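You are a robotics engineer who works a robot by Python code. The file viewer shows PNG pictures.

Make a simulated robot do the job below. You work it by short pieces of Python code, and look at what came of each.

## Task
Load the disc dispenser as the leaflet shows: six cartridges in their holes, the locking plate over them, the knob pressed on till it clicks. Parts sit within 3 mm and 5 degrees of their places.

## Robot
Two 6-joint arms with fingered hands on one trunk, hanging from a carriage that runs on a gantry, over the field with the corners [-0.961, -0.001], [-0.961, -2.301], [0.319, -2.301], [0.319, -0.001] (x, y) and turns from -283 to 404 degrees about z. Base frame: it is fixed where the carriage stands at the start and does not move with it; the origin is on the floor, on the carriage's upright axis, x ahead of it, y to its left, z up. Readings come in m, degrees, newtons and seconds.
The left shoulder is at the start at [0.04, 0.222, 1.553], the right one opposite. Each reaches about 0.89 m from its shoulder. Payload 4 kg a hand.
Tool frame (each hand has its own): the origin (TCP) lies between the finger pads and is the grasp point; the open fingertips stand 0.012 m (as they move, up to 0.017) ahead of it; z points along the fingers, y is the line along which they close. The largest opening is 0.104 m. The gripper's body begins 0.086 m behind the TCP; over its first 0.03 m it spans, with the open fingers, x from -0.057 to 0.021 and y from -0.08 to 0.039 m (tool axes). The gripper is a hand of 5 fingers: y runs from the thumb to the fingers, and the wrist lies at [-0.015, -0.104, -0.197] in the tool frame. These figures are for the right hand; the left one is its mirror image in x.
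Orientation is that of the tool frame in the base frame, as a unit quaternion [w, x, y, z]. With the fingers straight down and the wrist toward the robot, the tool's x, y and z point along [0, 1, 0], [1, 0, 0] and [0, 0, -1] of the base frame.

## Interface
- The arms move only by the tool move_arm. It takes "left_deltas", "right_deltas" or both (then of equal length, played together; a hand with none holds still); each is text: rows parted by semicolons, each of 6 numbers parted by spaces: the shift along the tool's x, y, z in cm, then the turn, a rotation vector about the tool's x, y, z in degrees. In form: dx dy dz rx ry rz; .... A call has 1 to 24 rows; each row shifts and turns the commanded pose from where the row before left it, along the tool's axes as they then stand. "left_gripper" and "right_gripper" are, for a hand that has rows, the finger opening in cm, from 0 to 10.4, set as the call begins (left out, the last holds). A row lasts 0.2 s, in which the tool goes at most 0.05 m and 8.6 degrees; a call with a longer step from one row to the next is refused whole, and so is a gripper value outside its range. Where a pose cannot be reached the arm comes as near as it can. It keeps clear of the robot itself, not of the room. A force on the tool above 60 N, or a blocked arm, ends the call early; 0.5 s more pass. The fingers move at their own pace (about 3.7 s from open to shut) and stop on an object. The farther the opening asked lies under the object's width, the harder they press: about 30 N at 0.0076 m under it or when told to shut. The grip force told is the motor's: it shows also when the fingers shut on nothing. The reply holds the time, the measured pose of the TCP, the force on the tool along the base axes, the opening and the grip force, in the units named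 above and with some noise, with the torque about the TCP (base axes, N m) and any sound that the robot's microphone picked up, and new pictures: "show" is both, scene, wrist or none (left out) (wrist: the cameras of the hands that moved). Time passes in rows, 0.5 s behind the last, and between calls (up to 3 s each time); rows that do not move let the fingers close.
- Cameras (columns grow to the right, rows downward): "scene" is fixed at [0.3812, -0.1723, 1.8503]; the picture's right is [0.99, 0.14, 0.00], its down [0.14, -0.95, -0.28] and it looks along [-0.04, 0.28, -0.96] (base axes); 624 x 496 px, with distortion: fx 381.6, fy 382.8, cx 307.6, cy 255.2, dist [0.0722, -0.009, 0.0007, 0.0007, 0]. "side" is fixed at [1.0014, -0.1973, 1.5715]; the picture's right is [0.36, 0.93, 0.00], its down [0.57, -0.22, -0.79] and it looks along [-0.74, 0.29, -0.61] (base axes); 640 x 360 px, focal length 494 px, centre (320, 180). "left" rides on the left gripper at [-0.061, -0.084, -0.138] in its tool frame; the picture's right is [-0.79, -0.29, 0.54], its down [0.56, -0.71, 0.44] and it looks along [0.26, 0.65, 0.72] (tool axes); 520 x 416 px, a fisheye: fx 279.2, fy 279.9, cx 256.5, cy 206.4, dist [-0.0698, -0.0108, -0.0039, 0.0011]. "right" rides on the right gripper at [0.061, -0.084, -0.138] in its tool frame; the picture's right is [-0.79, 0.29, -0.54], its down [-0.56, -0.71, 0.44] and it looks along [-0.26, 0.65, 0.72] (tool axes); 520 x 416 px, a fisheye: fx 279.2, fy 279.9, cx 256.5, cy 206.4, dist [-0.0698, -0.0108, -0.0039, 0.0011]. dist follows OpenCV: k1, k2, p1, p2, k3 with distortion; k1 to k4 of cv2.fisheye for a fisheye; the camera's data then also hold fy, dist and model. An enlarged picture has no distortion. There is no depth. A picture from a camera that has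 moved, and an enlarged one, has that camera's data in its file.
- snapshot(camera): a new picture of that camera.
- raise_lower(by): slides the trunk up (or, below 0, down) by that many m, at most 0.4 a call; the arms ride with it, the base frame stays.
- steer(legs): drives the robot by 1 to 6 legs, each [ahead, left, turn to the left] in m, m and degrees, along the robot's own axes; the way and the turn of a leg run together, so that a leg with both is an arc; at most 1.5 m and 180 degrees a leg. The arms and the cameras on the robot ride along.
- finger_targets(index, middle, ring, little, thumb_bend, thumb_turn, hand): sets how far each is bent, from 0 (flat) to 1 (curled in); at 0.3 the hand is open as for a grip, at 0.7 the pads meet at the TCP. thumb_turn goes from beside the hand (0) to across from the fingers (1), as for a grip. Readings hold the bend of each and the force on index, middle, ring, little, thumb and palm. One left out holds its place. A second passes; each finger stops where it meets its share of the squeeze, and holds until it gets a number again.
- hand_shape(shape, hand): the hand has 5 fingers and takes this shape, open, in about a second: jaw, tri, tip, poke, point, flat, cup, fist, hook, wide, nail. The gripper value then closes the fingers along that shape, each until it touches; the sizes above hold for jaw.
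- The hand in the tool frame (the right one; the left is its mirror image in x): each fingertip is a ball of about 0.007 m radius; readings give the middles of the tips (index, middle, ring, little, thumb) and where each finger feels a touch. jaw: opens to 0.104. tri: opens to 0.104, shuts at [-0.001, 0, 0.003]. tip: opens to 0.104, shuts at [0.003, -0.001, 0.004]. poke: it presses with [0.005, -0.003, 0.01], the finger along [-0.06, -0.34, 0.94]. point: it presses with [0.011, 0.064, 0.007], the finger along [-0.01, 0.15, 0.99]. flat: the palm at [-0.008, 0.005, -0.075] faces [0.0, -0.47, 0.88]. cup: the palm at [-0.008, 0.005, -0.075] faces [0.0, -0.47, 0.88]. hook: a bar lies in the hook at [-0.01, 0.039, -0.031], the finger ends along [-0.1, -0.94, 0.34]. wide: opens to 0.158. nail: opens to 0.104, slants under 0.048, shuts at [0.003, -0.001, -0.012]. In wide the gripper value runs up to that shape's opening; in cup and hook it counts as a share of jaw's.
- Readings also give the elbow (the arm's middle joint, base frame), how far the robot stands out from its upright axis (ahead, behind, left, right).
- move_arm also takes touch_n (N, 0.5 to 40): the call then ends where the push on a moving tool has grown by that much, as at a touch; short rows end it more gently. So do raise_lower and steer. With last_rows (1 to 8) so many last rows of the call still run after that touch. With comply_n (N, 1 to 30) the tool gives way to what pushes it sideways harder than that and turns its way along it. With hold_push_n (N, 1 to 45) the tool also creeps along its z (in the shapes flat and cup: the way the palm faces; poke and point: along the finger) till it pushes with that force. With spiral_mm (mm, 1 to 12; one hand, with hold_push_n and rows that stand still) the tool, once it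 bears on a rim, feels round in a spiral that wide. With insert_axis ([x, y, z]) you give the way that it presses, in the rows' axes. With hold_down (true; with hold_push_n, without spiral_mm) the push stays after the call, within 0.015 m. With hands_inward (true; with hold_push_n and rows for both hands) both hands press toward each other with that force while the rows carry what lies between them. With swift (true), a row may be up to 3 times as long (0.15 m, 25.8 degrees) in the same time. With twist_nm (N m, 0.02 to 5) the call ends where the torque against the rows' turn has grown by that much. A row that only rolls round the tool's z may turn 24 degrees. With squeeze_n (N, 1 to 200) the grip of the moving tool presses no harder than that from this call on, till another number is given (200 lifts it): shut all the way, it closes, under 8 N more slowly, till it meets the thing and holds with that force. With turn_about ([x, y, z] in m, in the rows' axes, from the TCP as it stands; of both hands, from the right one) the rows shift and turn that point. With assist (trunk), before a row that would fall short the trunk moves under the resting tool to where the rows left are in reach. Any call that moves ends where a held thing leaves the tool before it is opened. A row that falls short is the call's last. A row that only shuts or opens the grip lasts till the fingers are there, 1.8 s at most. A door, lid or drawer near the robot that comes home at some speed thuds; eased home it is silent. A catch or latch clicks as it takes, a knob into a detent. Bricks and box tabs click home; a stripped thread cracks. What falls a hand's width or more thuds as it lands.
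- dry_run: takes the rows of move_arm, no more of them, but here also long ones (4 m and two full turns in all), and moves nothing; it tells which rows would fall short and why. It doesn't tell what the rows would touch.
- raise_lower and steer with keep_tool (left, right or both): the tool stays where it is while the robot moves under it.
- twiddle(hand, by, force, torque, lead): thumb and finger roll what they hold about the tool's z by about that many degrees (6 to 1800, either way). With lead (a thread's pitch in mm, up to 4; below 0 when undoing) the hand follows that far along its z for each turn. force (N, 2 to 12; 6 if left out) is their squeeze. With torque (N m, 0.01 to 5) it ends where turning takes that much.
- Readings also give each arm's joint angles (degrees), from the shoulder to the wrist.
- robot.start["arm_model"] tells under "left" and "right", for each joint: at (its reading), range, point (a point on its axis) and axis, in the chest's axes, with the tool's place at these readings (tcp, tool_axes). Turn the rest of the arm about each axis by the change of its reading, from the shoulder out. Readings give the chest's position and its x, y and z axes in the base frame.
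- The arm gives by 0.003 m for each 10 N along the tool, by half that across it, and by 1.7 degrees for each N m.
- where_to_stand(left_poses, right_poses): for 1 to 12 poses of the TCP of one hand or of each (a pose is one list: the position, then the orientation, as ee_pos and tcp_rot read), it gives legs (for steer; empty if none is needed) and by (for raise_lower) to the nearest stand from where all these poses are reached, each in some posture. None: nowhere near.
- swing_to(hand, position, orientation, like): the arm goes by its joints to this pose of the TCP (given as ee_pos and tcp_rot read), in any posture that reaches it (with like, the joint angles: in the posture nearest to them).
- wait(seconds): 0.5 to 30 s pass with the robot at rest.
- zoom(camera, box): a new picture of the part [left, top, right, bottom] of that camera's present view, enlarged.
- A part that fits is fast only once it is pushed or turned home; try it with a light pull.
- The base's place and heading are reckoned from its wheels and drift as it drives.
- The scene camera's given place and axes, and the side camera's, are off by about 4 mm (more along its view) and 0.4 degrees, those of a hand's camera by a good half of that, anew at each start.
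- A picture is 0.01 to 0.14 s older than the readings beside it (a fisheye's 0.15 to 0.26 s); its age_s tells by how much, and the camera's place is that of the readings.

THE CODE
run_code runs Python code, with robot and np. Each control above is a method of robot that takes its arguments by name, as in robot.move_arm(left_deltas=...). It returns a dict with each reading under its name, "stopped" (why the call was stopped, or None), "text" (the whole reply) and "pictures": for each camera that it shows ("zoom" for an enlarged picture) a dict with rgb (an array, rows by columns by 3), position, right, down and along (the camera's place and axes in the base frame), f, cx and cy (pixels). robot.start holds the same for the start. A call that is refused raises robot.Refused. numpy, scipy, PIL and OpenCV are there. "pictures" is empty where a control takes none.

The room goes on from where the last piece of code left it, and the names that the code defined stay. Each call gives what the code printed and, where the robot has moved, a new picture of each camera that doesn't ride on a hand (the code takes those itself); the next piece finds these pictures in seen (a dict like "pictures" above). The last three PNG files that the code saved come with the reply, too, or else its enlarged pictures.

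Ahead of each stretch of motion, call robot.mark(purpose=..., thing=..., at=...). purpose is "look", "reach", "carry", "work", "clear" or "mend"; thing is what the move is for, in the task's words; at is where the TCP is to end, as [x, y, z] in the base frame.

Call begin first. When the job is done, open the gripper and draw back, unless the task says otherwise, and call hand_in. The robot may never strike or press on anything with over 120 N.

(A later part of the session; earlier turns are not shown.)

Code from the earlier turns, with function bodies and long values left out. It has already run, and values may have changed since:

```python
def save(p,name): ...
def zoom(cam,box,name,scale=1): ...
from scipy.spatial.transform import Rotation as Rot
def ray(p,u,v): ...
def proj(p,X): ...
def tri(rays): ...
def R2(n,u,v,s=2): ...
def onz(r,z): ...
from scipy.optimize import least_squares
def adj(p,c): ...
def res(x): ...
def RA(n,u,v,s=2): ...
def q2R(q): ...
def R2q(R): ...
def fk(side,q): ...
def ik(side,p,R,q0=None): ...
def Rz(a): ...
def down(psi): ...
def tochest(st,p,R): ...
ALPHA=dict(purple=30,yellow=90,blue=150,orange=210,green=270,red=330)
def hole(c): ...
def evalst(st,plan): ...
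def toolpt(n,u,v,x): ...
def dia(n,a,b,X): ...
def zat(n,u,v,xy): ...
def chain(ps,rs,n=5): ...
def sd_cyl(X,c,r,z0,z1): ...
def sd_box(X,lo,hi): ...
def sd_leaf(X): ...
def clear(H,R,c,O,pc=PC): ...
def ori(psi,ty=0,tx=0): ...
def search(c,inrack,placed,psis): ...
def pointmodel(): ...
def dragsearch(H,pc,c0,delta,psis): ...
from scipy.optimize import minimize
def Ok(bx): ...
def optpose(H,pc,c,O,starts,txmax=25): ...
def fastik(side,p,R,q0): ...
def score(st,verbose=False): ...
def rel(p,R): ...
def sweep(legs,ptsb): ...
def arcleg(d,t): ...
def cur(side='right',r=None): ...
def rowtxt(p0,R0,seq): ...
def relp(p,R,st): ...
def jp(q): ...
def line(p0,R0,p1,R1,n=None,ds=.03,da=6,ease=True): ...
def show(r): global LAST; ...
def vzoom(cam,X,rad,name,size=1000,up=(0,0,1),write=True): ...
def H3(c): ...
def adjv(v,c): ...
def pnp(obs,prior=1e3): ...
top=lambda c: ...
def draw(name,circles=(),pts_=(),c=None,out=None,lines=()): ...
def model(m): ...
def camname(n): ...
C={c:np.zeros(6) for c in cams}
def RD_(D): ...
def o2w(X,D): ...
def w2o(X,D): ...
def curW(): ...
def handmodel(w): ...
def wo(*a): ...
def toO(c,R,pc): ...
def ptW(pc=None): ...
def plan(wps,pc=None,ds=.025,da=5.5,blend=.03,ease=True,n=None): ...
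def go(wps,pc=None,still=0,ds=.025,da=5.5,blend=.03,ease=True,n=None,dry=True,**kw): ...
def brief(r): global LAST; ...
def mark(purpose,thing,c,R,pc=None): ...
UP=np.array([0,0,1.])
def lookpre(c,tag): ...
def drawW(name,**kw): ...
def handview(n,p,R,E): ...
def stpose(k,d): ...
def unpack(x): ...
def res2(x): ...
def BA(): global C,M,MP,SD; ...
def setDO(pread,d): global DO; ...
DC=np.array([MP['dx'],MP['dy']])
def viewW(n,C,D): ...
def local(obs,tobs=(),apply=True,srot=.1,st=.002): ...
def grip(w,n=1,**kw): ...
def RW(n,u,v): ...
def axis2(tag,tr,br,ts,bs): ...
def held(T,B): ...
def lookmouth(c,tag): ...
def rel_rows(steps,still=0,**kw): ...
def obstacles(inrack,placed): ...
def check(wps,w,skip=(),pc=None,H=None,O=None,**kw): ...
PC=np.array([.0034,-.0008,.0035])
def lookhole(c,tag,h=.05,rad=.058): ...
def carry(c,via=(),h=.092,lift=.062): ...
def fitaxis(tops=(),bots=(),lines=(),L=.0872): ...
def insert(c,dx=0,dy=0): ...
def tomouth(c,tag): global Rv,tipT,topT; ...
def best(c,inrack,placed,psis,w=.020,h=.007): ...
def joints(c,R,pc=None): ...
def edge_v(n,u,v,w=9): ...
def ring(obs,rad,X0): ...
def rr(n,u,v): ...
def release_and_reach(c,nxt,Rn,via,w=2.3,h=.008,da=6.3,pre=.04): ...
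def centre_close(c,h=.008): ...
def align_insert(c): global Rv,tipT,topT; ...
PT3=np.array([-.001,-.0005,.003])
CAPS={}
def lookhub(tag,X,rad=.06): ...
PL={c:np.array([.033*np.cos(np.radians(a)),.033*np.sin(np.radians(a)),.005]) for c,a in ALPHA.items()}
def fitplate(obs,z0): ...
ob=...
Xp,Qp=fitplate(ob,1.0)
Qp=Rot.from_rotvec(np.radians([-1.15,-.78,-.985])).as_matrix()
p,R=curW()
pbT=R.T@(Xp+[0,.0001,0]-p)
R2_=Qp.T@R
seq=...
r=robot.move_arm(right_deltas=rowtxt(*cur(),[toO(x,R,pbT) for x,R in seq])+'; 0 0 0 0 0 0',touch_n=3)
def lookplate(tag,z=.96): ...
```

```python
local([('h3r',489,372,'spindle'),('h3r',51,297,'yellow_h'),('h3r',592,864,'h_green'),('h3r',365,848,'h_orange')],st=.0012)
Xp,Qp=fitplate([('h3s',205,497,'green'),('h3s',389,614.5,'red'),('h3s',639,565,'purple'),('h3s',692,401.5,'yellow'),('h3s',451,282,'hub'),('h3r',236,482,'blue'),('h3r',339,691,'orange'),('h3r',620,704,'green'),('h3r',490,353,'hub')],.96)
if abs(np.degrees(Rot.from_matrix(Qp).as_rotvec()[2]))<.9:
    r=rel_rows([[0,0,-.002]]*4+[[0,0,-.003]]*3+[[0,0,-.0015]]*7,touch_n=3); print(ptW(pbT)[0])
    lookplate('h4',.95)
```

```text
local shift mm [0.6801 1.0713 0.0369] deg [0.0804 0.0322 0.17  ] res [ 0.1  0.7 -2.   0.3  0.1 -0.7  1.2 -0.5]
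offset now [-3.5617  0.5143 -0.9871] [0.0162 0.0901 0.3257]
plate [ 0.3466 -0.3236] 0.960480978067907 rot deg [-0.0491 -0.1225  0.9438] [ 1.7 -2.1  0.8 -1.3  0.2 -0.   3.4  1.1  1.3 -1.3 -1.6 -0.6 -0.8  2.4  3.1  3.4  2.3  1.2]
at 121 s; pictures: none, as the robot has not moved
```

```python
c0,R0_=ptW(pbT); R3=Rz(-.9)@R0_
seq=[(c0-UP*z*.001,R3) for z in (1.5,3,4.5,6,8,11,14,17,18.5,20,21.5,23,24.5,26)]
r=robot.move_arm(right_deltas=rowtxt(*cur(),[toO(x,R,pbT) for x,R in seq]),touch_n=3); brief(r); print(ptW(pbT)[0])
lookplate('h4',.95)
```

```text
t 123.4 stop stopped in row 10 (right hand): the force on the tool changed by as much as was asked; the commanded pose now lies on the row's line, as far along as the tool got F [-0.3, -0.1, 1.1] w 0.0154 grip 10.2 ff [6.8, 4.1, 0.1, 0.0, 10.5, 0.0] z 1.5533 {'right_touch': [[0.0039, 0.0088, 0.0038], [-0.0077, 0.0086, 0.0042], None, None, [0.0004, -0.0141, 0.0033]], 'stopped in row 10 (right hand)': "the force on the tool changed by as much as was asked; the commanded pose now lies on the row's line, as far along as the tool got"}
[ 0.3223 -0.0121  0.9417]
at 123 s; pictures: scene, side, h4r.png, h4s.png
```

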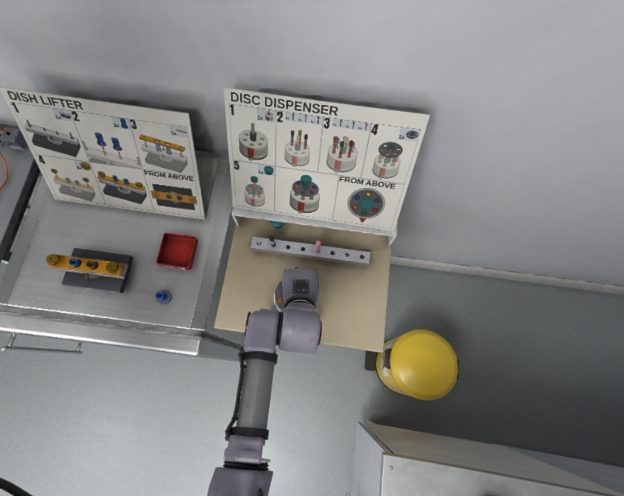

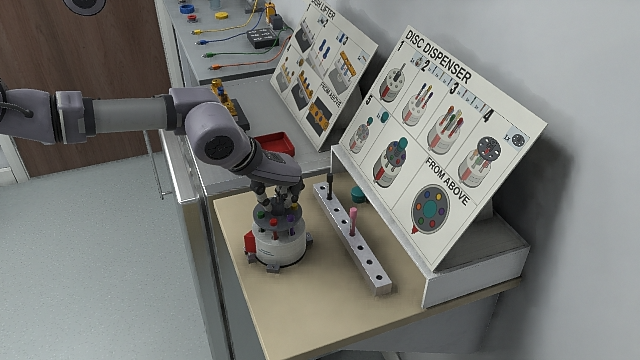

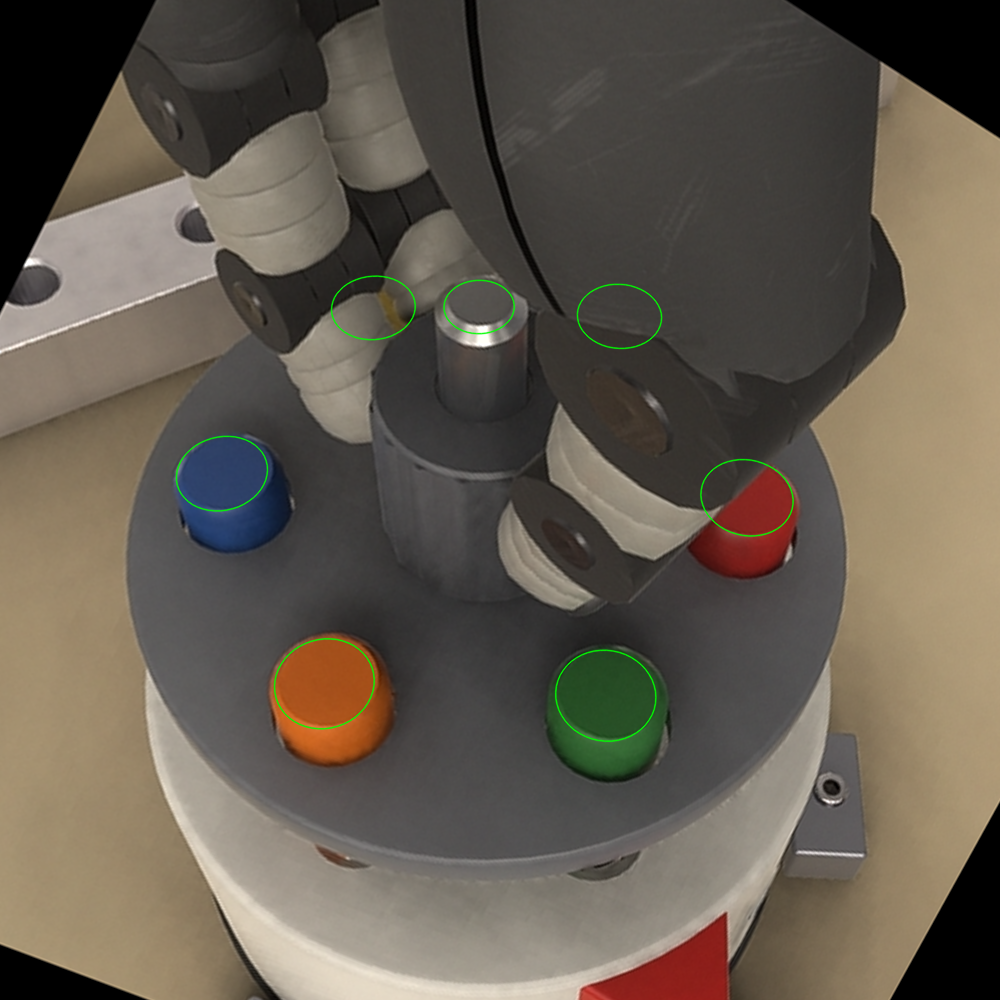

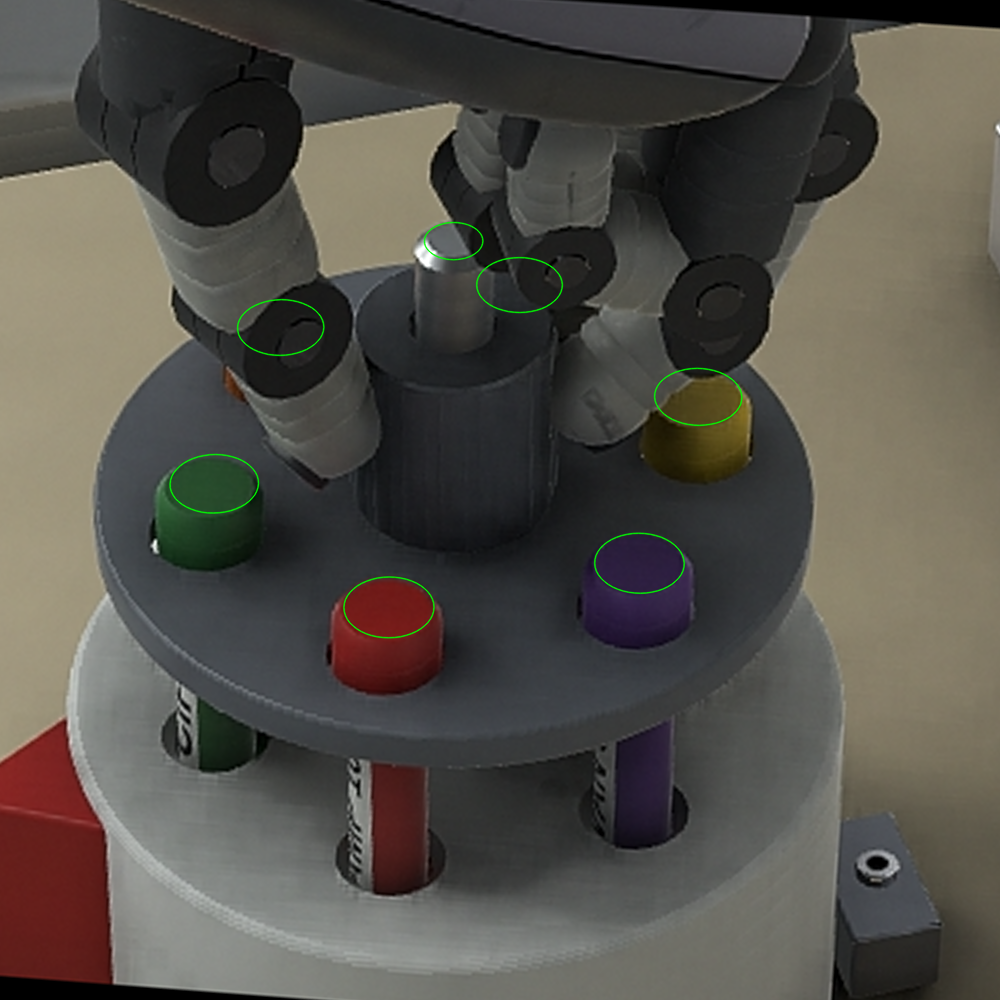

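```python
def Oknob():
    O=obstacles([],[]); O.pop('collar'); O['hub']=lambda X:sd_cyl(X,DC,.013,.85,.974); O['plate']=lambda X:sd_cyl(X,DC,.047,.85,.9455); O['caps']=lambda X:sd_cyl(X,DC,.04,.85,.956)
    for c in('black','pink'): O[c]=lambda X,c=c:np.minimum(sd_cyl(X,M[c],.007,.924,.9425),sd_cyl(X,M[c],.0053,.85,.93))
    return O
OK_=Oknob(); KT=np.array([.2393,.1989,.8745])
def flatmodel(tip,thumb):
    S,lab=handmodel(.03); lab=np.array(lab); S=S.copy(); m=np.array([.012,.026,-.077]); tip=np.array(tip)
    S[lab=='index']=np.array(chain([m,m+(tip-m)*.5,m+(tip-m)*.8,tip],[.011,.0105,.009,.007]))
    if thumb=='aside': S[lab=='thumb']=np.array(chain([[.008,-.032,-.094],[.028,-.003,-.068],[.037,.024,-.05],[.041,.043,-.04]],[.018,.013,.0105,.008]))
    if thumb=='fist': S[lab=='thumb']=np.array(chain([[.008,-.032,-.094],[.014,-.025,-.05],[.008,-.003,-.026],[-.005,.012,-.021]],[.018,.013,.0105,.008]))
    return S,list(lab)
for tip in ([.013,.100,-.030],[.012,.088,-.015]):
  for th in ('pinch','aside','fist'):
    H=flatmodel(tip,th); out=[]
    for psi in range(95,131,5):
        for ty in (0,-10,-20,-30,-40):
            for tx in range(-15,31,5):
                R=ori(psi,ty,tx); c=KT+[-.005,.008,.0065]
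                d=min(clear(H,R,c+np.array([.03,-.034,0])*t,OK_,np.array(tip)) for t in(0,.5,1)); out.append((round(float(d[0])*1000,1),psi,ty,tx,d[1],str(d[2])))
    print(tip,th,sorted(out)[::-1][:4])
    o=max(out); print('   ',joints(c,ori(*o[1:4]),np.array(tip)))
```

```text
[0.013, 0.1, -0.03] pinch [(-1.1, 115, -20, 15, 'shelf', 'index'), (-1.2, 115, -10, 10, 'pink', 'little'), (-1.7, 125, -30, 15, 'shelf', 'ring'), (-1.9, 120, -20, 15, 'shelf', 'index')]
    (array([ 16.,   6.,  53.,   2., -41., -37.]), np.float64(0.0))
[0.013, 0.1, -0.03] aside [(-2.6, 130, -40, 20, 'black', 'palm'), (-4.8, 95, 0, 15, 'black', 'thumb'), (-5.2, 95, -20, 20, 'black', 'index'), (-5.3, 100, -20, 20, 'black', 'index')]
    (array([ 14.,   5.,  52.,  -9., -29., -54.]), np.float64(0.0))
[0.013, 0.1, -0.03] fist [(0.5, 105, 0, 10, 'shelf', 'index'), (-1.0, 115, -10, 5, 'rack', 'thumb'), (-1.1, 115, -20, 15, 'shelf', 'index'), (-1.1, 110, 0, 10, 'pink', 'little')]
    (array([ 17.,  10.,  51.,  25., -44., -31.]), np.float64(0.0))
[0.012, 0.088, -0.015] pinch [(-1.6, 105, 0, 0, 'shelf', 'index'), (-2.6, 100, 0, 0, 'spindle', 'wrist'), (-3.8, 105, -10, 5, 'shelf', 'index'), (-4.1, 110, 0, 0, 'rack', 'thumb')]
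    (array([ 15.,  11.,  52.,  36., -35., -40.]), np.float64(0.0))
[0.012, 0.088, -0.015] aside [(-7.3, 110, -30, 15, 'black', 'thumb'), (-7.3, 95, -10, 5, 'black', 'thumb'), (-7.8, 105, -10, 0, 'black', 'thumb'), (-7.9, 100, -20, 10, 'black', 'thumb')]
    (array([ 14.,   1.,  53., -21., -36., -21.]), np.float64(0.0001))
[0.012, 0.088, -0.015] fist [(-0.9, 115, -10, 0, 'shelf', 'index'), (-1.6, 105, 0, 0, 'shelf', 'index'), (-2.0, 120, -20, 5, 'shelf', 'index'), (-2.2, 120, -10, -5, 'pink', 'little')]
    (array([ 15.,  11.,  51.,  34., -33., -52.]), np.float64(0.0))
at 123 s; pictures: none, as the robot has not moved
```

```python
OK_['nbr']=lambda X:sd_box(X,[-.5,-.2,0],[.10,.4,.885]); OK_['leaf2']=lambda X:sd_leaf(X+[.505,.01,.075])
st=[(p,t,x) for p in (20,50,80,105,125) for t in (-65,-35,0,30) for x in (10,)]
for tip in ([.013,.100,-.030],[.012,.085,-.012],[.011,.063,0]):
  for th in ('pinch','fist'):
    H=flatmodel(tip,th); res_=optpose(H,np.array(tip),KT+[0,.002,.0065],OK_,st,60); seen_=[]
    print(tip,th)
    for o in res_:
        if o[0]>1.5 and all(np.abs(np.array(o[1])-s).max()>12 for s in seen_):
            seen_.append(np.array(o[1])); print('    ',o,joints(KT,ori(*o[1]),np.array(tip))[0])
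```

```text
[0.013, 0.1, -0.03] pinch
     (12.3, [104, -104, 42], 'black', 'middle') [  18.    0.   19. -127.  -48.   18.]
     (9.2, [59, -50, -1], 'shelf', 'palm') [ 43.  -9.   5. -90. -65.  96.]
     (7.7, [68, -73, 13], 'shelf', 'palm') [ 29. -10.  24. -90. -73.  53.]
     (6.2, [116, -8, 7], 'table', 'thumb') [ 18.  12.  47.  31. -38. -51.]
     (4.4, [95, 19, 12], 'rack', 'middle') [ 19.  13.  45.  44. -48. -25.]
     (4.3, [56, -29, 2], 'table', 'thumb') [ 30.  -8.   6. -75. -49.  85.]
     (3.1, [34, 40, 21], 'rack', 'little') [  9.  -3.  54.  -4. -25.  77.]
     (2.0, [39, 20, 10], 'rack', 'middle') [ 12.  -5.  46. -31. -30.  81.]
[0.013, 0.1, -0.03] fist
     (9.6, [111, -93, 44], 'shelf', 'index') [  14.    0.   32. -112.  -37.    5.]
     (9.1, [110, -77, 34], 'black', 'middle') [ 13.  -0.  35. -97. -36.   9.]
     (7.7, [68, -72, 13], 'black', 'ring') [ 47. -10.   5. -93. -73.  73.]
     (6.0, [122, -16, 8], 'shelf', 'index') [ 17.  11.  48.  27. -36. -58.]
     (3.9, [90, 24, 14], 'shelf', 'index') [ 19.  13.  46.  45. -49. -18.]
     (3.4, [101, 8, 12], 'shelf', 'index') [ 18.  11.  48.  32. -47. -28.]
     (3.1, [34, 40, 21], 'rack', 'little') [  9.  -3.  54.  -4. -25.  77.]
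     (2.1, [38, 25, 13], 'rack', 'ring') [ 11.  -4.  49. -22. -29.  78.]
[0.012, 0.085, -0.012] pinch
     (6.8, [79, -65, 6], 'shelf', 'middle') [  42.   -6.    5. -107.  -65.   82.]
     (6.4, [120, -54, 19], 'shelf', 'middle') [ 10.   2.  44. -69. -19.   3.]
     (4.5, [66, -47, -8], 'shelf', 'palm') [  43.   -7.    5. -104.  -64.  108.]
     (2.7, [95, 23, 0], 'shelf', 'index') [ 23.  16.  34.  69. -41. -49.]
     (1.7, [25, 37, 11], 'shelf', 'index') [ 11.  -3.  39. -60. -17. 132.]
[0.012, 0.085, -0.012] fist
     (6.5, [120, -54, 19], 'black', 'palm') [ 10.   2.  44. -69. -19.   3.]
     (6.1, [76, -60, 2], 'black', 'thumb') [  44.   -7.    5. -106.  -65.   91.]
     (3.7, [121, -12, -3], 'rack', 'thumb') [ 17.  13.  47.  50. -32. -71.]
     (2.4, [17, 50, 23], 'rack', 'little') [ 11.  -2.  39. -64. -11. 157.]
     (2.2, [104, 2, -2], 'shelf', 'index') [ 15.  12.  50.  43. -33. -44.]
[0.011, 0.063, 0] pinch
     (5.2, [106, -82, 10], 'black', 'middle') [  24.   -0.   30. -139.  -59.   72.]
     (3.1, [134, -65, 8], 'black', 'middle') [   8.    7.   57.   89.    3. -161.]
     (2.6, [123, -50, 0], 'black', 'palm') [  9.  -1.  44. -13.   4. -45.]
[0.011, 0.063, 0] fist
     (3.1, [134, -66, 8], 'black', 'middle') [   9.    3.   51.   44.    8. -120.]
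     (1.9, [97, -65, 4], 'shelf', 'middle') [  17.   -3.   20. -116.  -47.   64.]
at 123 s; pictures: none, as the robot has not moved
```

```python
def trace(H,tip,pts3,o0,lam=.004):
    o=np.array(o0,float); out=[]
    for c in pts3:
        op=o.copy(); f=lambda x:-min(clear(H,ori(*x),c,OK_,tip)[0]*1000,12)+lam*((x-op)**2).sum()
        bs=None
        for sc in (6,-6):
            s=minimize(f,o,method='Nelder-Mead',options=dict(initial_simplex=o+np.r_[np.zeros((1,3)),np.eye(3)*sc],maxfev=250,xatol=.3,fatol=.02))
            if bs is None or s.fun<bs.fun: bs=s
        o=bs.x; d=clear(H,ori(*o),c,OK_,tip); out.append(o.copy()); print('   ',c,np.round(o),round(d[0]*1000,1),d[1],d[2],joints(c,ori(*o),tip)[0])
    return out
tip=np.array([.013,.100,-.030])
for th in('pinch','fist'):
  for o0 in((118,-12,8),(115,-55,25)):
    print(th,o0); c=KT+[-.002,.004,.0065]
    trace(flatmodel(tip,th),tip,[c+np.array([.03,-.034,0])*t for t in np.linspace(0,1,5)],o0)
def trimodel(w):
    S,lab=handmodel(w); lab=np.array(lab); S=S.copy(); y=w/2+.007
    S[lab=='middle']=np.array(chain([[-.009,.029,-.078],[-.01,y+.024,-.036],[-.0103,y+.012,-.01],[-.0105,y,.004]],[.011,.011,.0095,.007]))
    S[lab=='index',0]+=.0015
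    return S,list(lab)
for kc in [(.26,.165),(.27,.165),(.28,.165),(.28,.17),(.29,.175)]:
    for nm,H,pc in(('tip',handmodel(.046),PC),('tri',trimodel(.046),PT3)):
        print(kc,nm,optpose(H,pc,np.r_[kc,.869],OK_,[(0,15,0),(8,25,5)],6)[0])
```

```text
pinch (118, -12, 8)
    [0.2373 0.2029 0.881 ] [116.  -7.   7.] 5.4 shelf index [ 18.  12.  49.  31. -40. -50.]
    [0.2448 0.1944 0.881 ] [117. -10.   8.] 9.6 shelf index [ 16.  12.  51.  28. -41. -50.]
    [0.2523 0.1859 0.881 ] [109.  -0.  12.] 12.0 black index [ 15.  13.  53.  28. -48. -36.]
    [0.2598 0.1774 0.881 ] [105.  -3.  23.] 12.0 body thumb [ 18.  10.  55.  14. -60. -25.]
    [0.2673 0.1689 0.881 ] [102.  -7.  33.] 12.0 body thumb [ 21.   8.  52.   3. -68. -21.]
pinch (115, -55, 25)
    [0.2373 0.2029 0.881 ] [111. -73.  31.] 8.7 shelf index [ 12.  -0.  38. -93. -34.   9.]
    [0.2448 0.1944 0.881 ] [104. -87.  42.] 10.9 black middle [ 15.  -3.  33. -98. -44.  -0.]
    [0.2523 0.1859 0.881 ] [ 95. -91.  50.] 12.0 shelf index [ 22.  -5.  24. -93. -54.  -7.]
    [0.2598 0.1774 0.881 ] [ 86. -84.  52.] 11.5 black middle [ 32.  -6.  10. -81. -61.  -4.]
    [0.2673 0.1689 0.881 ] [ 77. -72.  53.] 10.9 black index [ 39.  -6.   5. -63. -67.   0.]
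fist (118, -12, 8)
    [0.2373 0.2029 0.881 ] [121. -15.   8.] 5.1 black palm [ 17.  11.  50.  26. -37. -55.]
    [0.2448 0.1944 0.881 ] [124. -19.  10.] 9.3 rack thumb [ 15.  11.  52.  24. -38. -58.]
    [0.2523 0.1859 0.881 ] [128. -24.  17.] 12.0 pink little [ 15.  10.  55.  12. -41. -57.]
    [0.2598 0.1774 0.881 ] [124. -24.  23.] 12.1 pink ring [ 14.   9.  57.   3. -47. -49.]
    [0.2673 0.1689 0.881 ] [121. -26.  25.] 12.0 pink ring [ 12.   8.  60.  -1. -49. -45.]
fist (115, -55, 25)
    [0.2373 0.2029 0.881 ] [111. -73.  31.] 8.7 shelf index [ 12.  -0.  38. -93. -34.   9.]
    [0.2448 0.1944 0.881 ] [105. -83.  41.] 10.2 shelf index [ 15.  -3.  35. -94. -43.  -2.]
    [0.2523 0.1859 0.881 ] [ 95. -91.  49.] 12.0 black index [ 22.  -5.  24. -93. -53.  -7.]
    [0.2598 0.1774 0.881 ] [ 86. -84.  52.] 11.5 black index [ 32.  -6.  10. -81. -61.  -4.]
    [0.2673 0.1689 0.881 ] [ 77. -72.  53.] 10.9 leaf palm [ 39.  -6.   5. -63. -67.   0.]
(0.26, 0.165) tip (5.4, [2, 11, 6], 'black', 'thumb')
(0.26, 0.165) tri (3.4, [4, 17, 2], 'rack', 'middle')
(0.27, 0.165) tip (7.4, [-3, 10, 6], 'shelf', 'thumb')
(0.27, 0.165) tri (3.4, [1, 16, -6], 'black', 'thumb')
(0.28, 0.165) tip (7.9, [-3, 11, 6], 'shelf', 'thumb')
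(0.28, 0.165) tri (2.8, [4, 16, 6], 'black', 'thumb')
(0.28, 0.17) tip (6.8, [-2, 15, 6], 'shelf', 'thumb')
(0.28, 0.17) tri (3.7, [1, 19, 6], 'shelf', 'index')
(0.29, 0.175) tip (7.6, [-1, 21, 6], 'shelf', 'thumb')
(0.29, 0.175) tri (4.7, [-3, 25, 3], 'black', 'thumb')
at 123 s; pictures: none, as the robot has not moved
```

```python
c0,R0_=ptW(PT3); mark('clear','locking plate',c0+.05*UP,R0_,PT3)
r=robot.move_arm(right_deltas='0 0 0 0 0 0; 0 -0.1 0 0 0 0; 0 -0.1 0 0 0 0; 0 0 0 0 0 0; 0 0 0 0 0 0',right_gripper=2.9); brief(r); print(r['right_fingertips'])
if max(r['right_finger forces'])<.6:
    c0,R0_=ptW(PT3); Rh=ori(103,-7,32); ch=np.array([.275,.145,.99])+Rh@(PT3-tip); print(ch)
    wps=[(c0+.055*UP,R0_),(ch,Rh)]
    O=dict(OK_); O.pop('hub'); O.pop('caps')
    if check(wps,.03,pc=PT3,H=trimodel(.029),O=O,blend=.018)>.004:
        mark('reach','knob',KT+[-.002,.004,.0065],ori(116,-7,7),tip)
        go(wps,pc=PT3,blend=.018,ds=.018)
        r=robot.finger_targets(index=0,middle=1,ring=1,little=1,hand='right'); brief(r); print(r['right_fingertips'],r['right_bend'])
        vzoom('side',ch+[-.01,.04,.02],.11,'k0s'); vzoom('right',np.array([.26,.16,.94]),.12,'k0r'); vzoom('side',np.r_[DC,.95],.065,'t3')
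```

```text
t 125.3 stop None F [-0.1, 0.7, -0.2] w 0.0278 grip 0.0 ff [0.1, 0.0, 0.0, 0.1, 0.0, 0.1] z 1.5533 {'left_mean force': [-0.12, 0.35, 0.19], 'right_mean force': [-0.11, -0.39, 0.15]}
[[0.0069, 0.0207, 0.0035], [-0.0101, 0.0203, 0.0037], [-0.0259, -0.0073, -0.0558], [-0.042, -0.0103, -0.0618], [0.0002, -0.0232, 0.0028]]
[0.3153 0.05   1.0169]
min clearance 6.1 mm at 0/60 ('spindle', np.str_('thumb')) end 47.4
t 127.8 stop None F [-0.4, -0.4, 0.7] w 0.0277 grip 0.0 ff [0.0, 0.0, 0.0, 0.0, 0.0, 0.0] z 1.5533 {}
   at [0.3167 0.0484 1.0165] err mm [ 1.4 -1.6 -0.5] deg [ 0.21 -0.06 -0.5 ]
t 129.0 stop None F [-0.1, -0.3, -0.1] w 0.0564 grip 0.0 ff [0.0, 0.0, 0.0, 0.0, 0.1, 0.1] z 1.5533 {'left_mean force': [0.32, 0.13, 0.07], 'right_mean force': [-0.06, -0.05, 0.01]}
[[0.0099, 0.0477, 0.0053], [-0.0105, -0.0012, -0.0058], [-0.0263, -0.01, -0.063], [-0.0426, -0.0112, -0.0667], [0.0002, -0.0232, 0.0028]] [0.38, 0.75, 1.0, 1.0, 0.59, 1.0]
at 129 s; pictures: scene, side, k0s.png, k0r.png, t3.png
```

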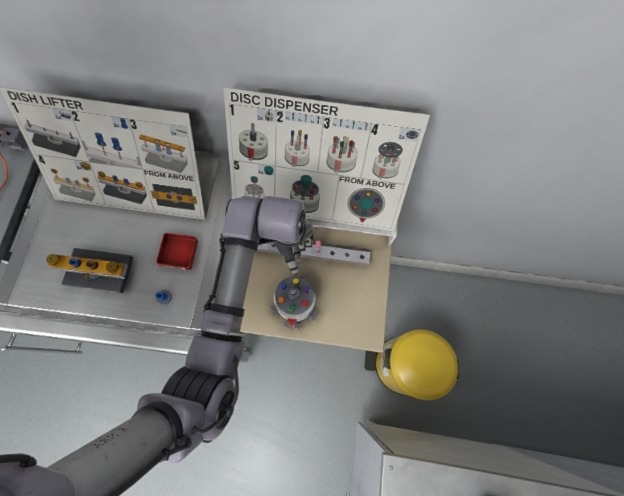

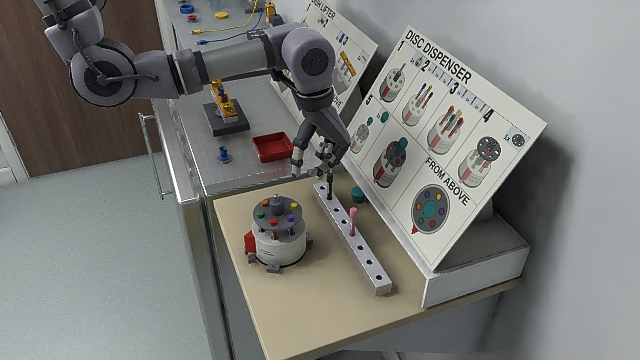

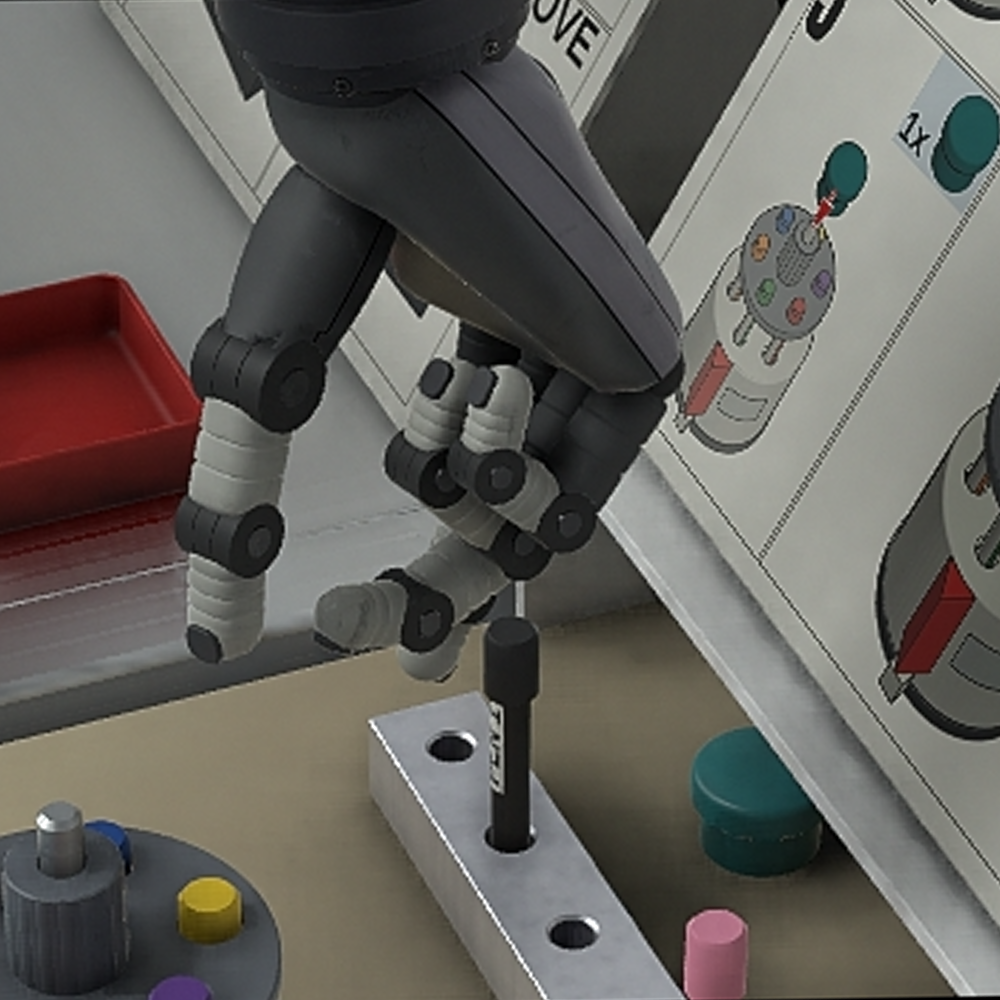

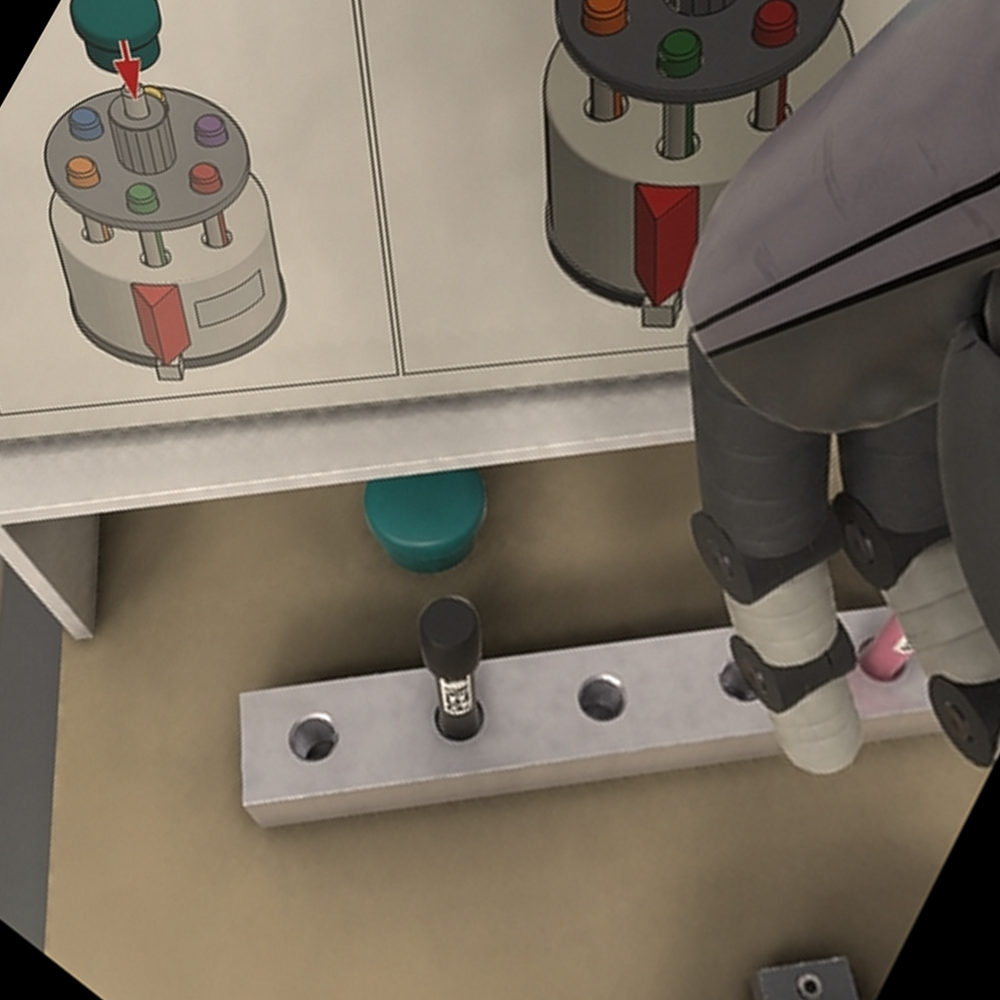

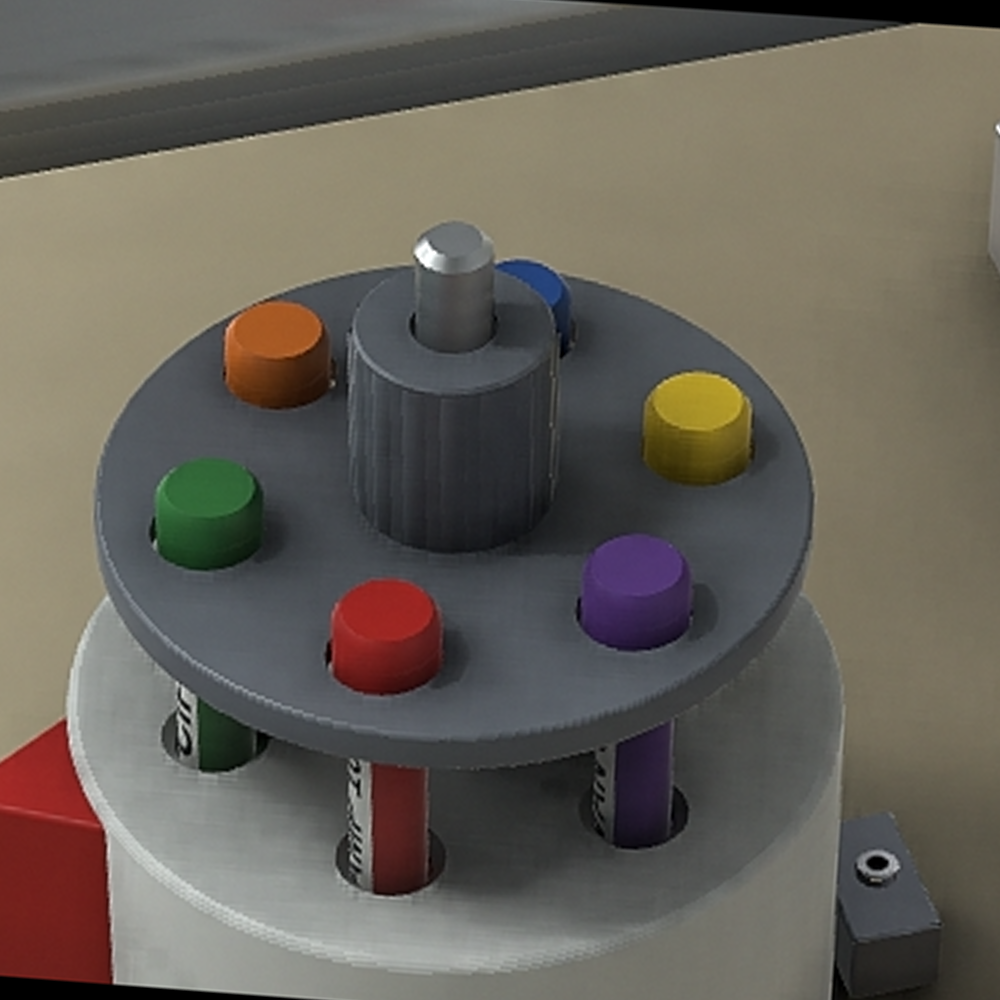

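```python
r=robot.wait(seconds=1.0); brief(r); print(r['right_fingertips'],r['right_bend'])
```

```text
t 130.0 stop None F [0.0, -0.4, -0.5] w 0.0743 grip 0.0 ff [0.0, 0.0, 0.1, 0.0, 0.0, 0.0] z 1.5533 {'left_mean force': [-0.04, -0.27, 0.08], 'right_mean force': [-0.24, -0.06, 0.02]}
[[0.0126, 0.0653, 0.0], [-0.0105, -0.0174, -0.0216], [-0.0263, -0.01, -0.063], [-0.0426, -0.0112, -0.0667], [0.0002, -0.0232, 0.0028]] [0.25, 0.83, 1.0, 1.0, 0.46, 1.0]
at 130 s; pictures: scene, side
```

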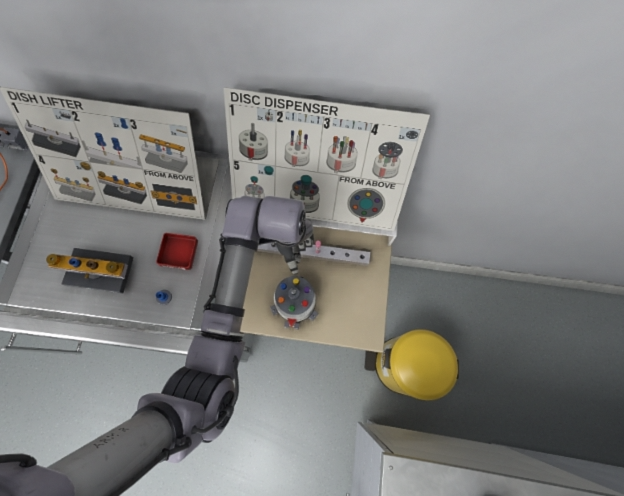

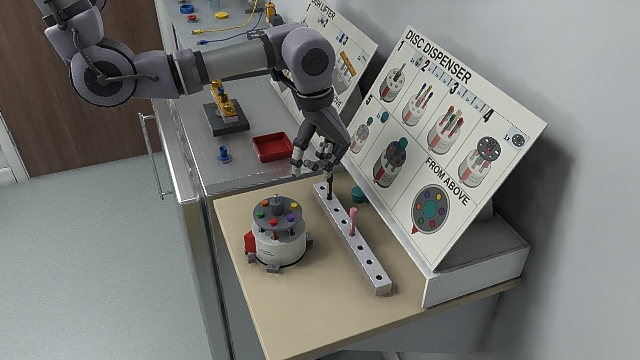

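```python
r=robot.wait(seconds=2.0); brief(r); print(r['right_fingertips'],r['right_bend'])
vzoom('side',ch+[-.01,.04,.02],.11,'k0s'); vzoom('right',np.array([.26,.16,.94]),.12,'k0r')
```

```text
t 132.0 stop None F [-0.2, -0.1, 0.4] w 0.0921 grip 0.0 ff [0.0, 0.0, 0.0, 0.0, 0.1, 0.0] z 1.5533 {'left_mean force': [0.02, 0.0, -0.21], 'right_mean force': [-0.04, 0.1, -0.12]}
[[0.0141, 0.0832, -0.0109], [-0.01, -0.0205, -0.0389], [-0.0263, -0.01, -0.063], [-0.0426, -0.0112, -0.0667], [0.0002, -0.0232, 0.0028]] [0.11, 0.9, 1.0, 1.0, 0.59, 1.0]
at 132 s; pictures: scene, side, k0s.png, k0r.png
```

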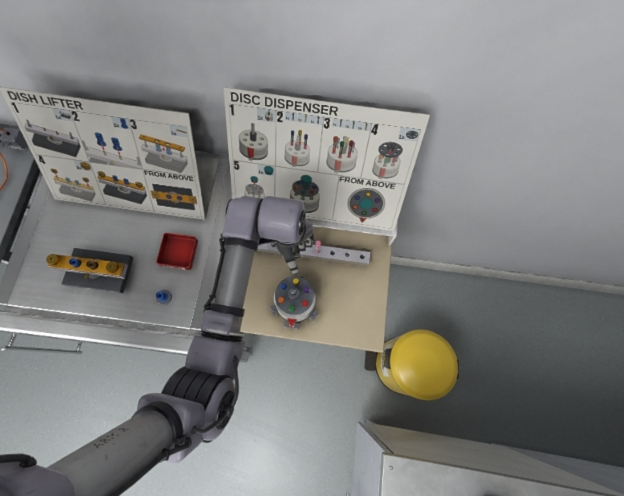

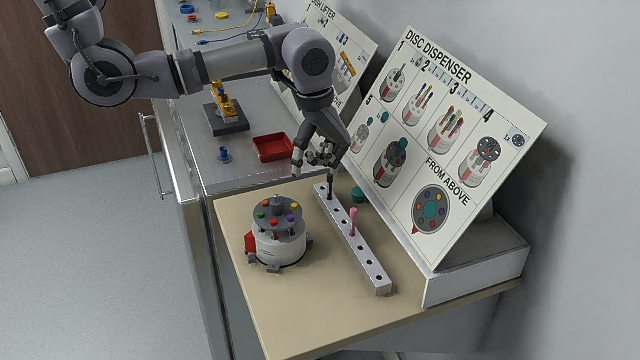

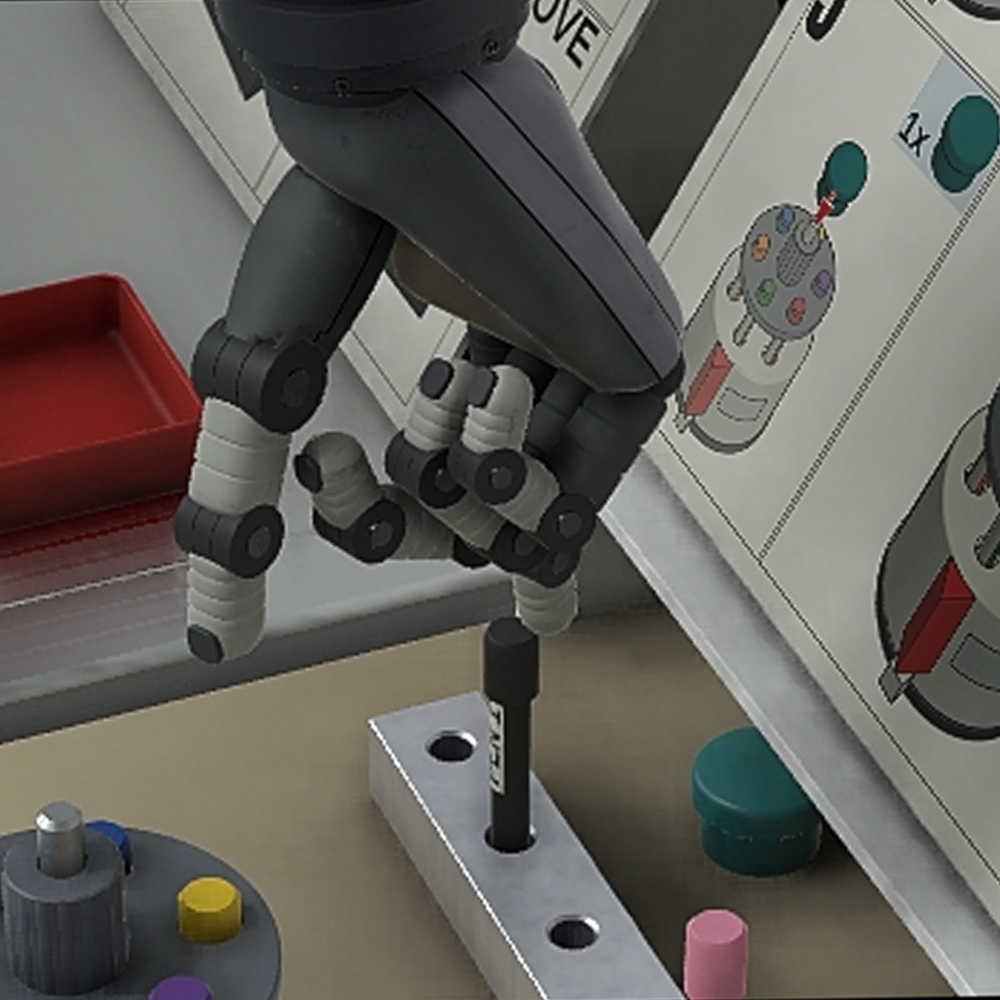

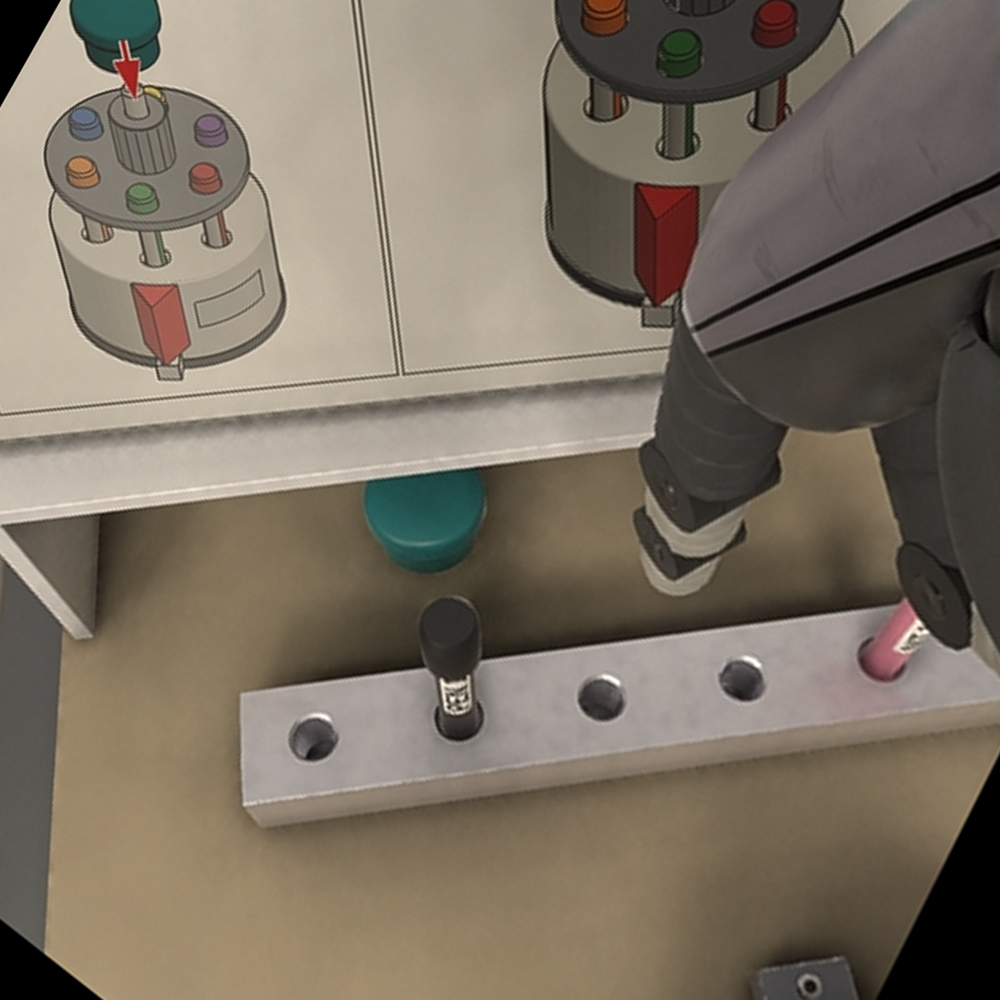

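```python
r=robot.finger_targets(index=0,middle=1,hand='right'); brief(r); print(r['right_fingertips'],r['right_bend'])
r=robot.wait(seconds=0.5); brief(r); print(r['right_fingertips'],r['right_bend'])
```

```text
t 133.3 stop None F [0.6, 0.6, -0.5] w 0.095 grip 0.1 ff [0.0, 0.0, 0.0, 0.0, 0.0, 0.0] z 1.5533 {'left_mean force': [0.21, -0.11, -0.18], 'right_mean force': [0.03, -0.05, -0.06]}
[[0.0137, 0.0844, -0.0125], [-0.0105, -0.0151, -0.0481], [-0.0263, -0.01, -0.063], [-0.0426, -0.0112, -0.0667], [0.0002, -0.0232, 0.0028]] [0.09, 0.94, 1.0, 1.0, 0.59, 1.0]
t 133.8 stop None F [-0.4, -0.3, 0.7] w 0.0955 grip 0.0 ff [0.0, 0.0, 0.1, 0.0, 0.0, 0.1] z 1.5533 {'left_mean force': [-0.25, 0.36, -0.23], 'right_mean force': [0.05, -0.14, -0.07]}
[[0.014, 0.0852, -0.0134], [-0.0099, -0.0143, -0.0508], [-0.0263, -0.01, -0.063], [-0.0426, -0.0112, -0.0667], [0.0002, -0.0232, 0.0028]] [0.08, 0.96, 1.0, 1.0, 0.59, 1.0]
at 134 s; pictures: scene, side
```

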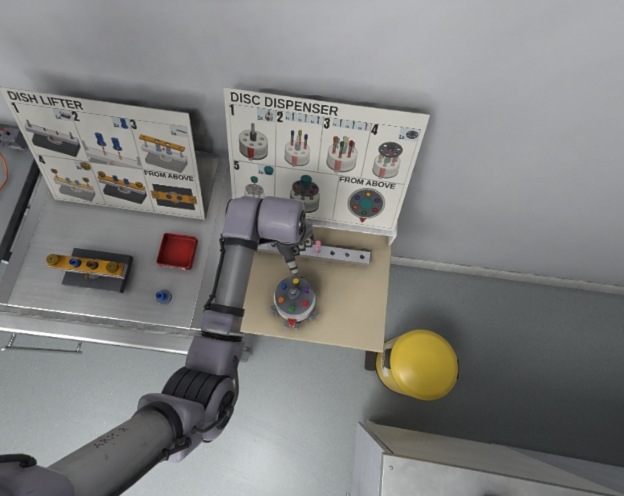

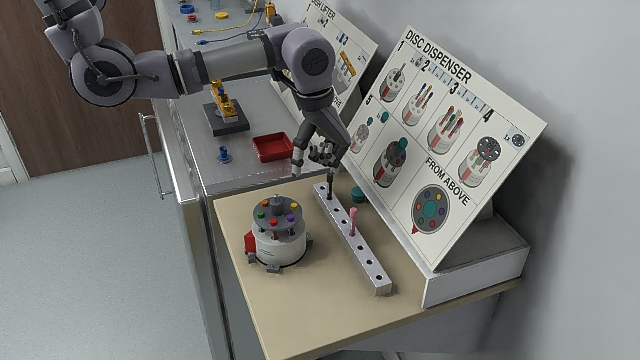

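```python
r=robot.wait(seconds=3); brief(r); print(r['right_fingertips'],r['right_bend'])
def flatmodel2(tip,w):
    S,lab=handmodel(w); lab=np.array(lab); S=S.copy(); m=np.array([.012,.026,-.077]); tip=np.array(tip)
    S[lab=='index']=np.array(chain([m,m+(tip-m)*.5,m+(tip-m)*.8,tip],[.011,.0105,.009,.007]))
    S[lab=='middle']=np.array(chain([[-.009,.029,-.078],[-.01,.018,-.034],[-.01,-.007,-.039],[-.01,-.010,-.057]],[.011,.011,.0095,.007]))
    S[lab=='ring']=np.array(chain([[-.03,.025,-.081],[-.028,.014,-.039],[-.027,-.009,-.046],[-.026,-.01,-.063]],[.011,.0105,.009,.007]))
    S[lab=='little']=np.array(chain([[-.048,.02,-.087],[-.045,.012,-.047],[-.043,-.009,-.052],[-.0426,-.011,-.067]],[.0105,.0095,.0085,.007]))
    return S,list(lab)
tip=np.array(r['right_fingertips'][0])
st=[(p,t,x) for p in (100,120) for t in (-70,-45,-15,15) for x in (5,)]
for w in (.031,.06,.1):
    H=flatmodel2(tip,w); seen_=[]; print(w)
    for o in optpose(H,tip,KT+[-.001,.003,.0065],OK_,st,60):
        if o[0]>0 and all(np.abs(np.array(o[1])-s).max()>8 for s in seen_):
            seen_.append(np.array(o[1])); print('    ',o,joints(KT,ori(*o[1]),tip))
```

```text
t 136.8 stop None F [0.3, 0.2, 0.5] w 0.1078 grip 0.0 ff [0.0, 0.0, 0.0, 0.0, 0.0, 0.0] z 1.5533 {'left_mean force': [-0.01, 0.18, -0.03], 'right_mean force': [0.14, 0.0, -0.19]}
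[[0.0149, 0.0958, -0.025], [-0.0105, -0.0068, -0.0566], [-0.0263, -0.01, -0.063], [-0.0426, -0.0112, -0.0667], [0.0002, -0.0232, 0.0028]] [0.0, 1.0, 1.0, 1.0, 0.59, 1.0]
0.031
     (16.5, [102, -122, 49], 'shelf', 'middle') (array([  27.,    2.,    5., -145.,  -57.,   21.]), np.float64(0.0048))
     (4.8, [94, 16, 7], 'rack', 'middle') (array([ 17.,  13.,  47.,  44., -42., -27.]), np.float64(0.0))
     (4.2, [107, 0, 5], 'shelf', 'index') (array([ 17.,  12.,  48.,  34., -39., -41.]), np.float64(0.0))
     (2.2, [126, -26, 12], 'black', 'palm') (array([ 15.,   8.,  52.,  13., -33., -57.]), np.float64(0.0))
0.06
     (16.5, [102, -122, 49], 'shelf', 'middle') (array([  27.,    2.,    5., -145.,  -57.,   21.]), np.float64(0.0048))
     (6.0, [121, -14, 3], 'black', 'palm') (array([ 17.,  12.,  47.,  37., -33., -63.]), np.float64(0.0001))
     (4.9, [98, 12, 5], 'shelf', 'index') (array([ 17.,  13.,  47.,  44., -40., -34.]), np.float64(0.0))
     (4.6, [106, 2, 4], 'table', 'thumb') (array([ 17.,  12.,  47.,  38., -38., -42.]), np.float64(0.0))
0.1
     (16.5, [102, -122, 49], 'shelf', 'middle') (array([  27.,    2.,    5., -145.,  -57.,   21.]), np.float64(0.0048))
     (6.7, [122, -16, 2], 'black', 'palm') (array([ 17.,  12.,  47.,  39., -31., -66.]), np.float64(0.0002))
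     (5.3, [102, 7, 4], 'black', 'palm') (array([ 17.,  13.,  47.,  42., -39., -38.]), np.float64(0.0))
at 137 s; pictures: scene, side
```

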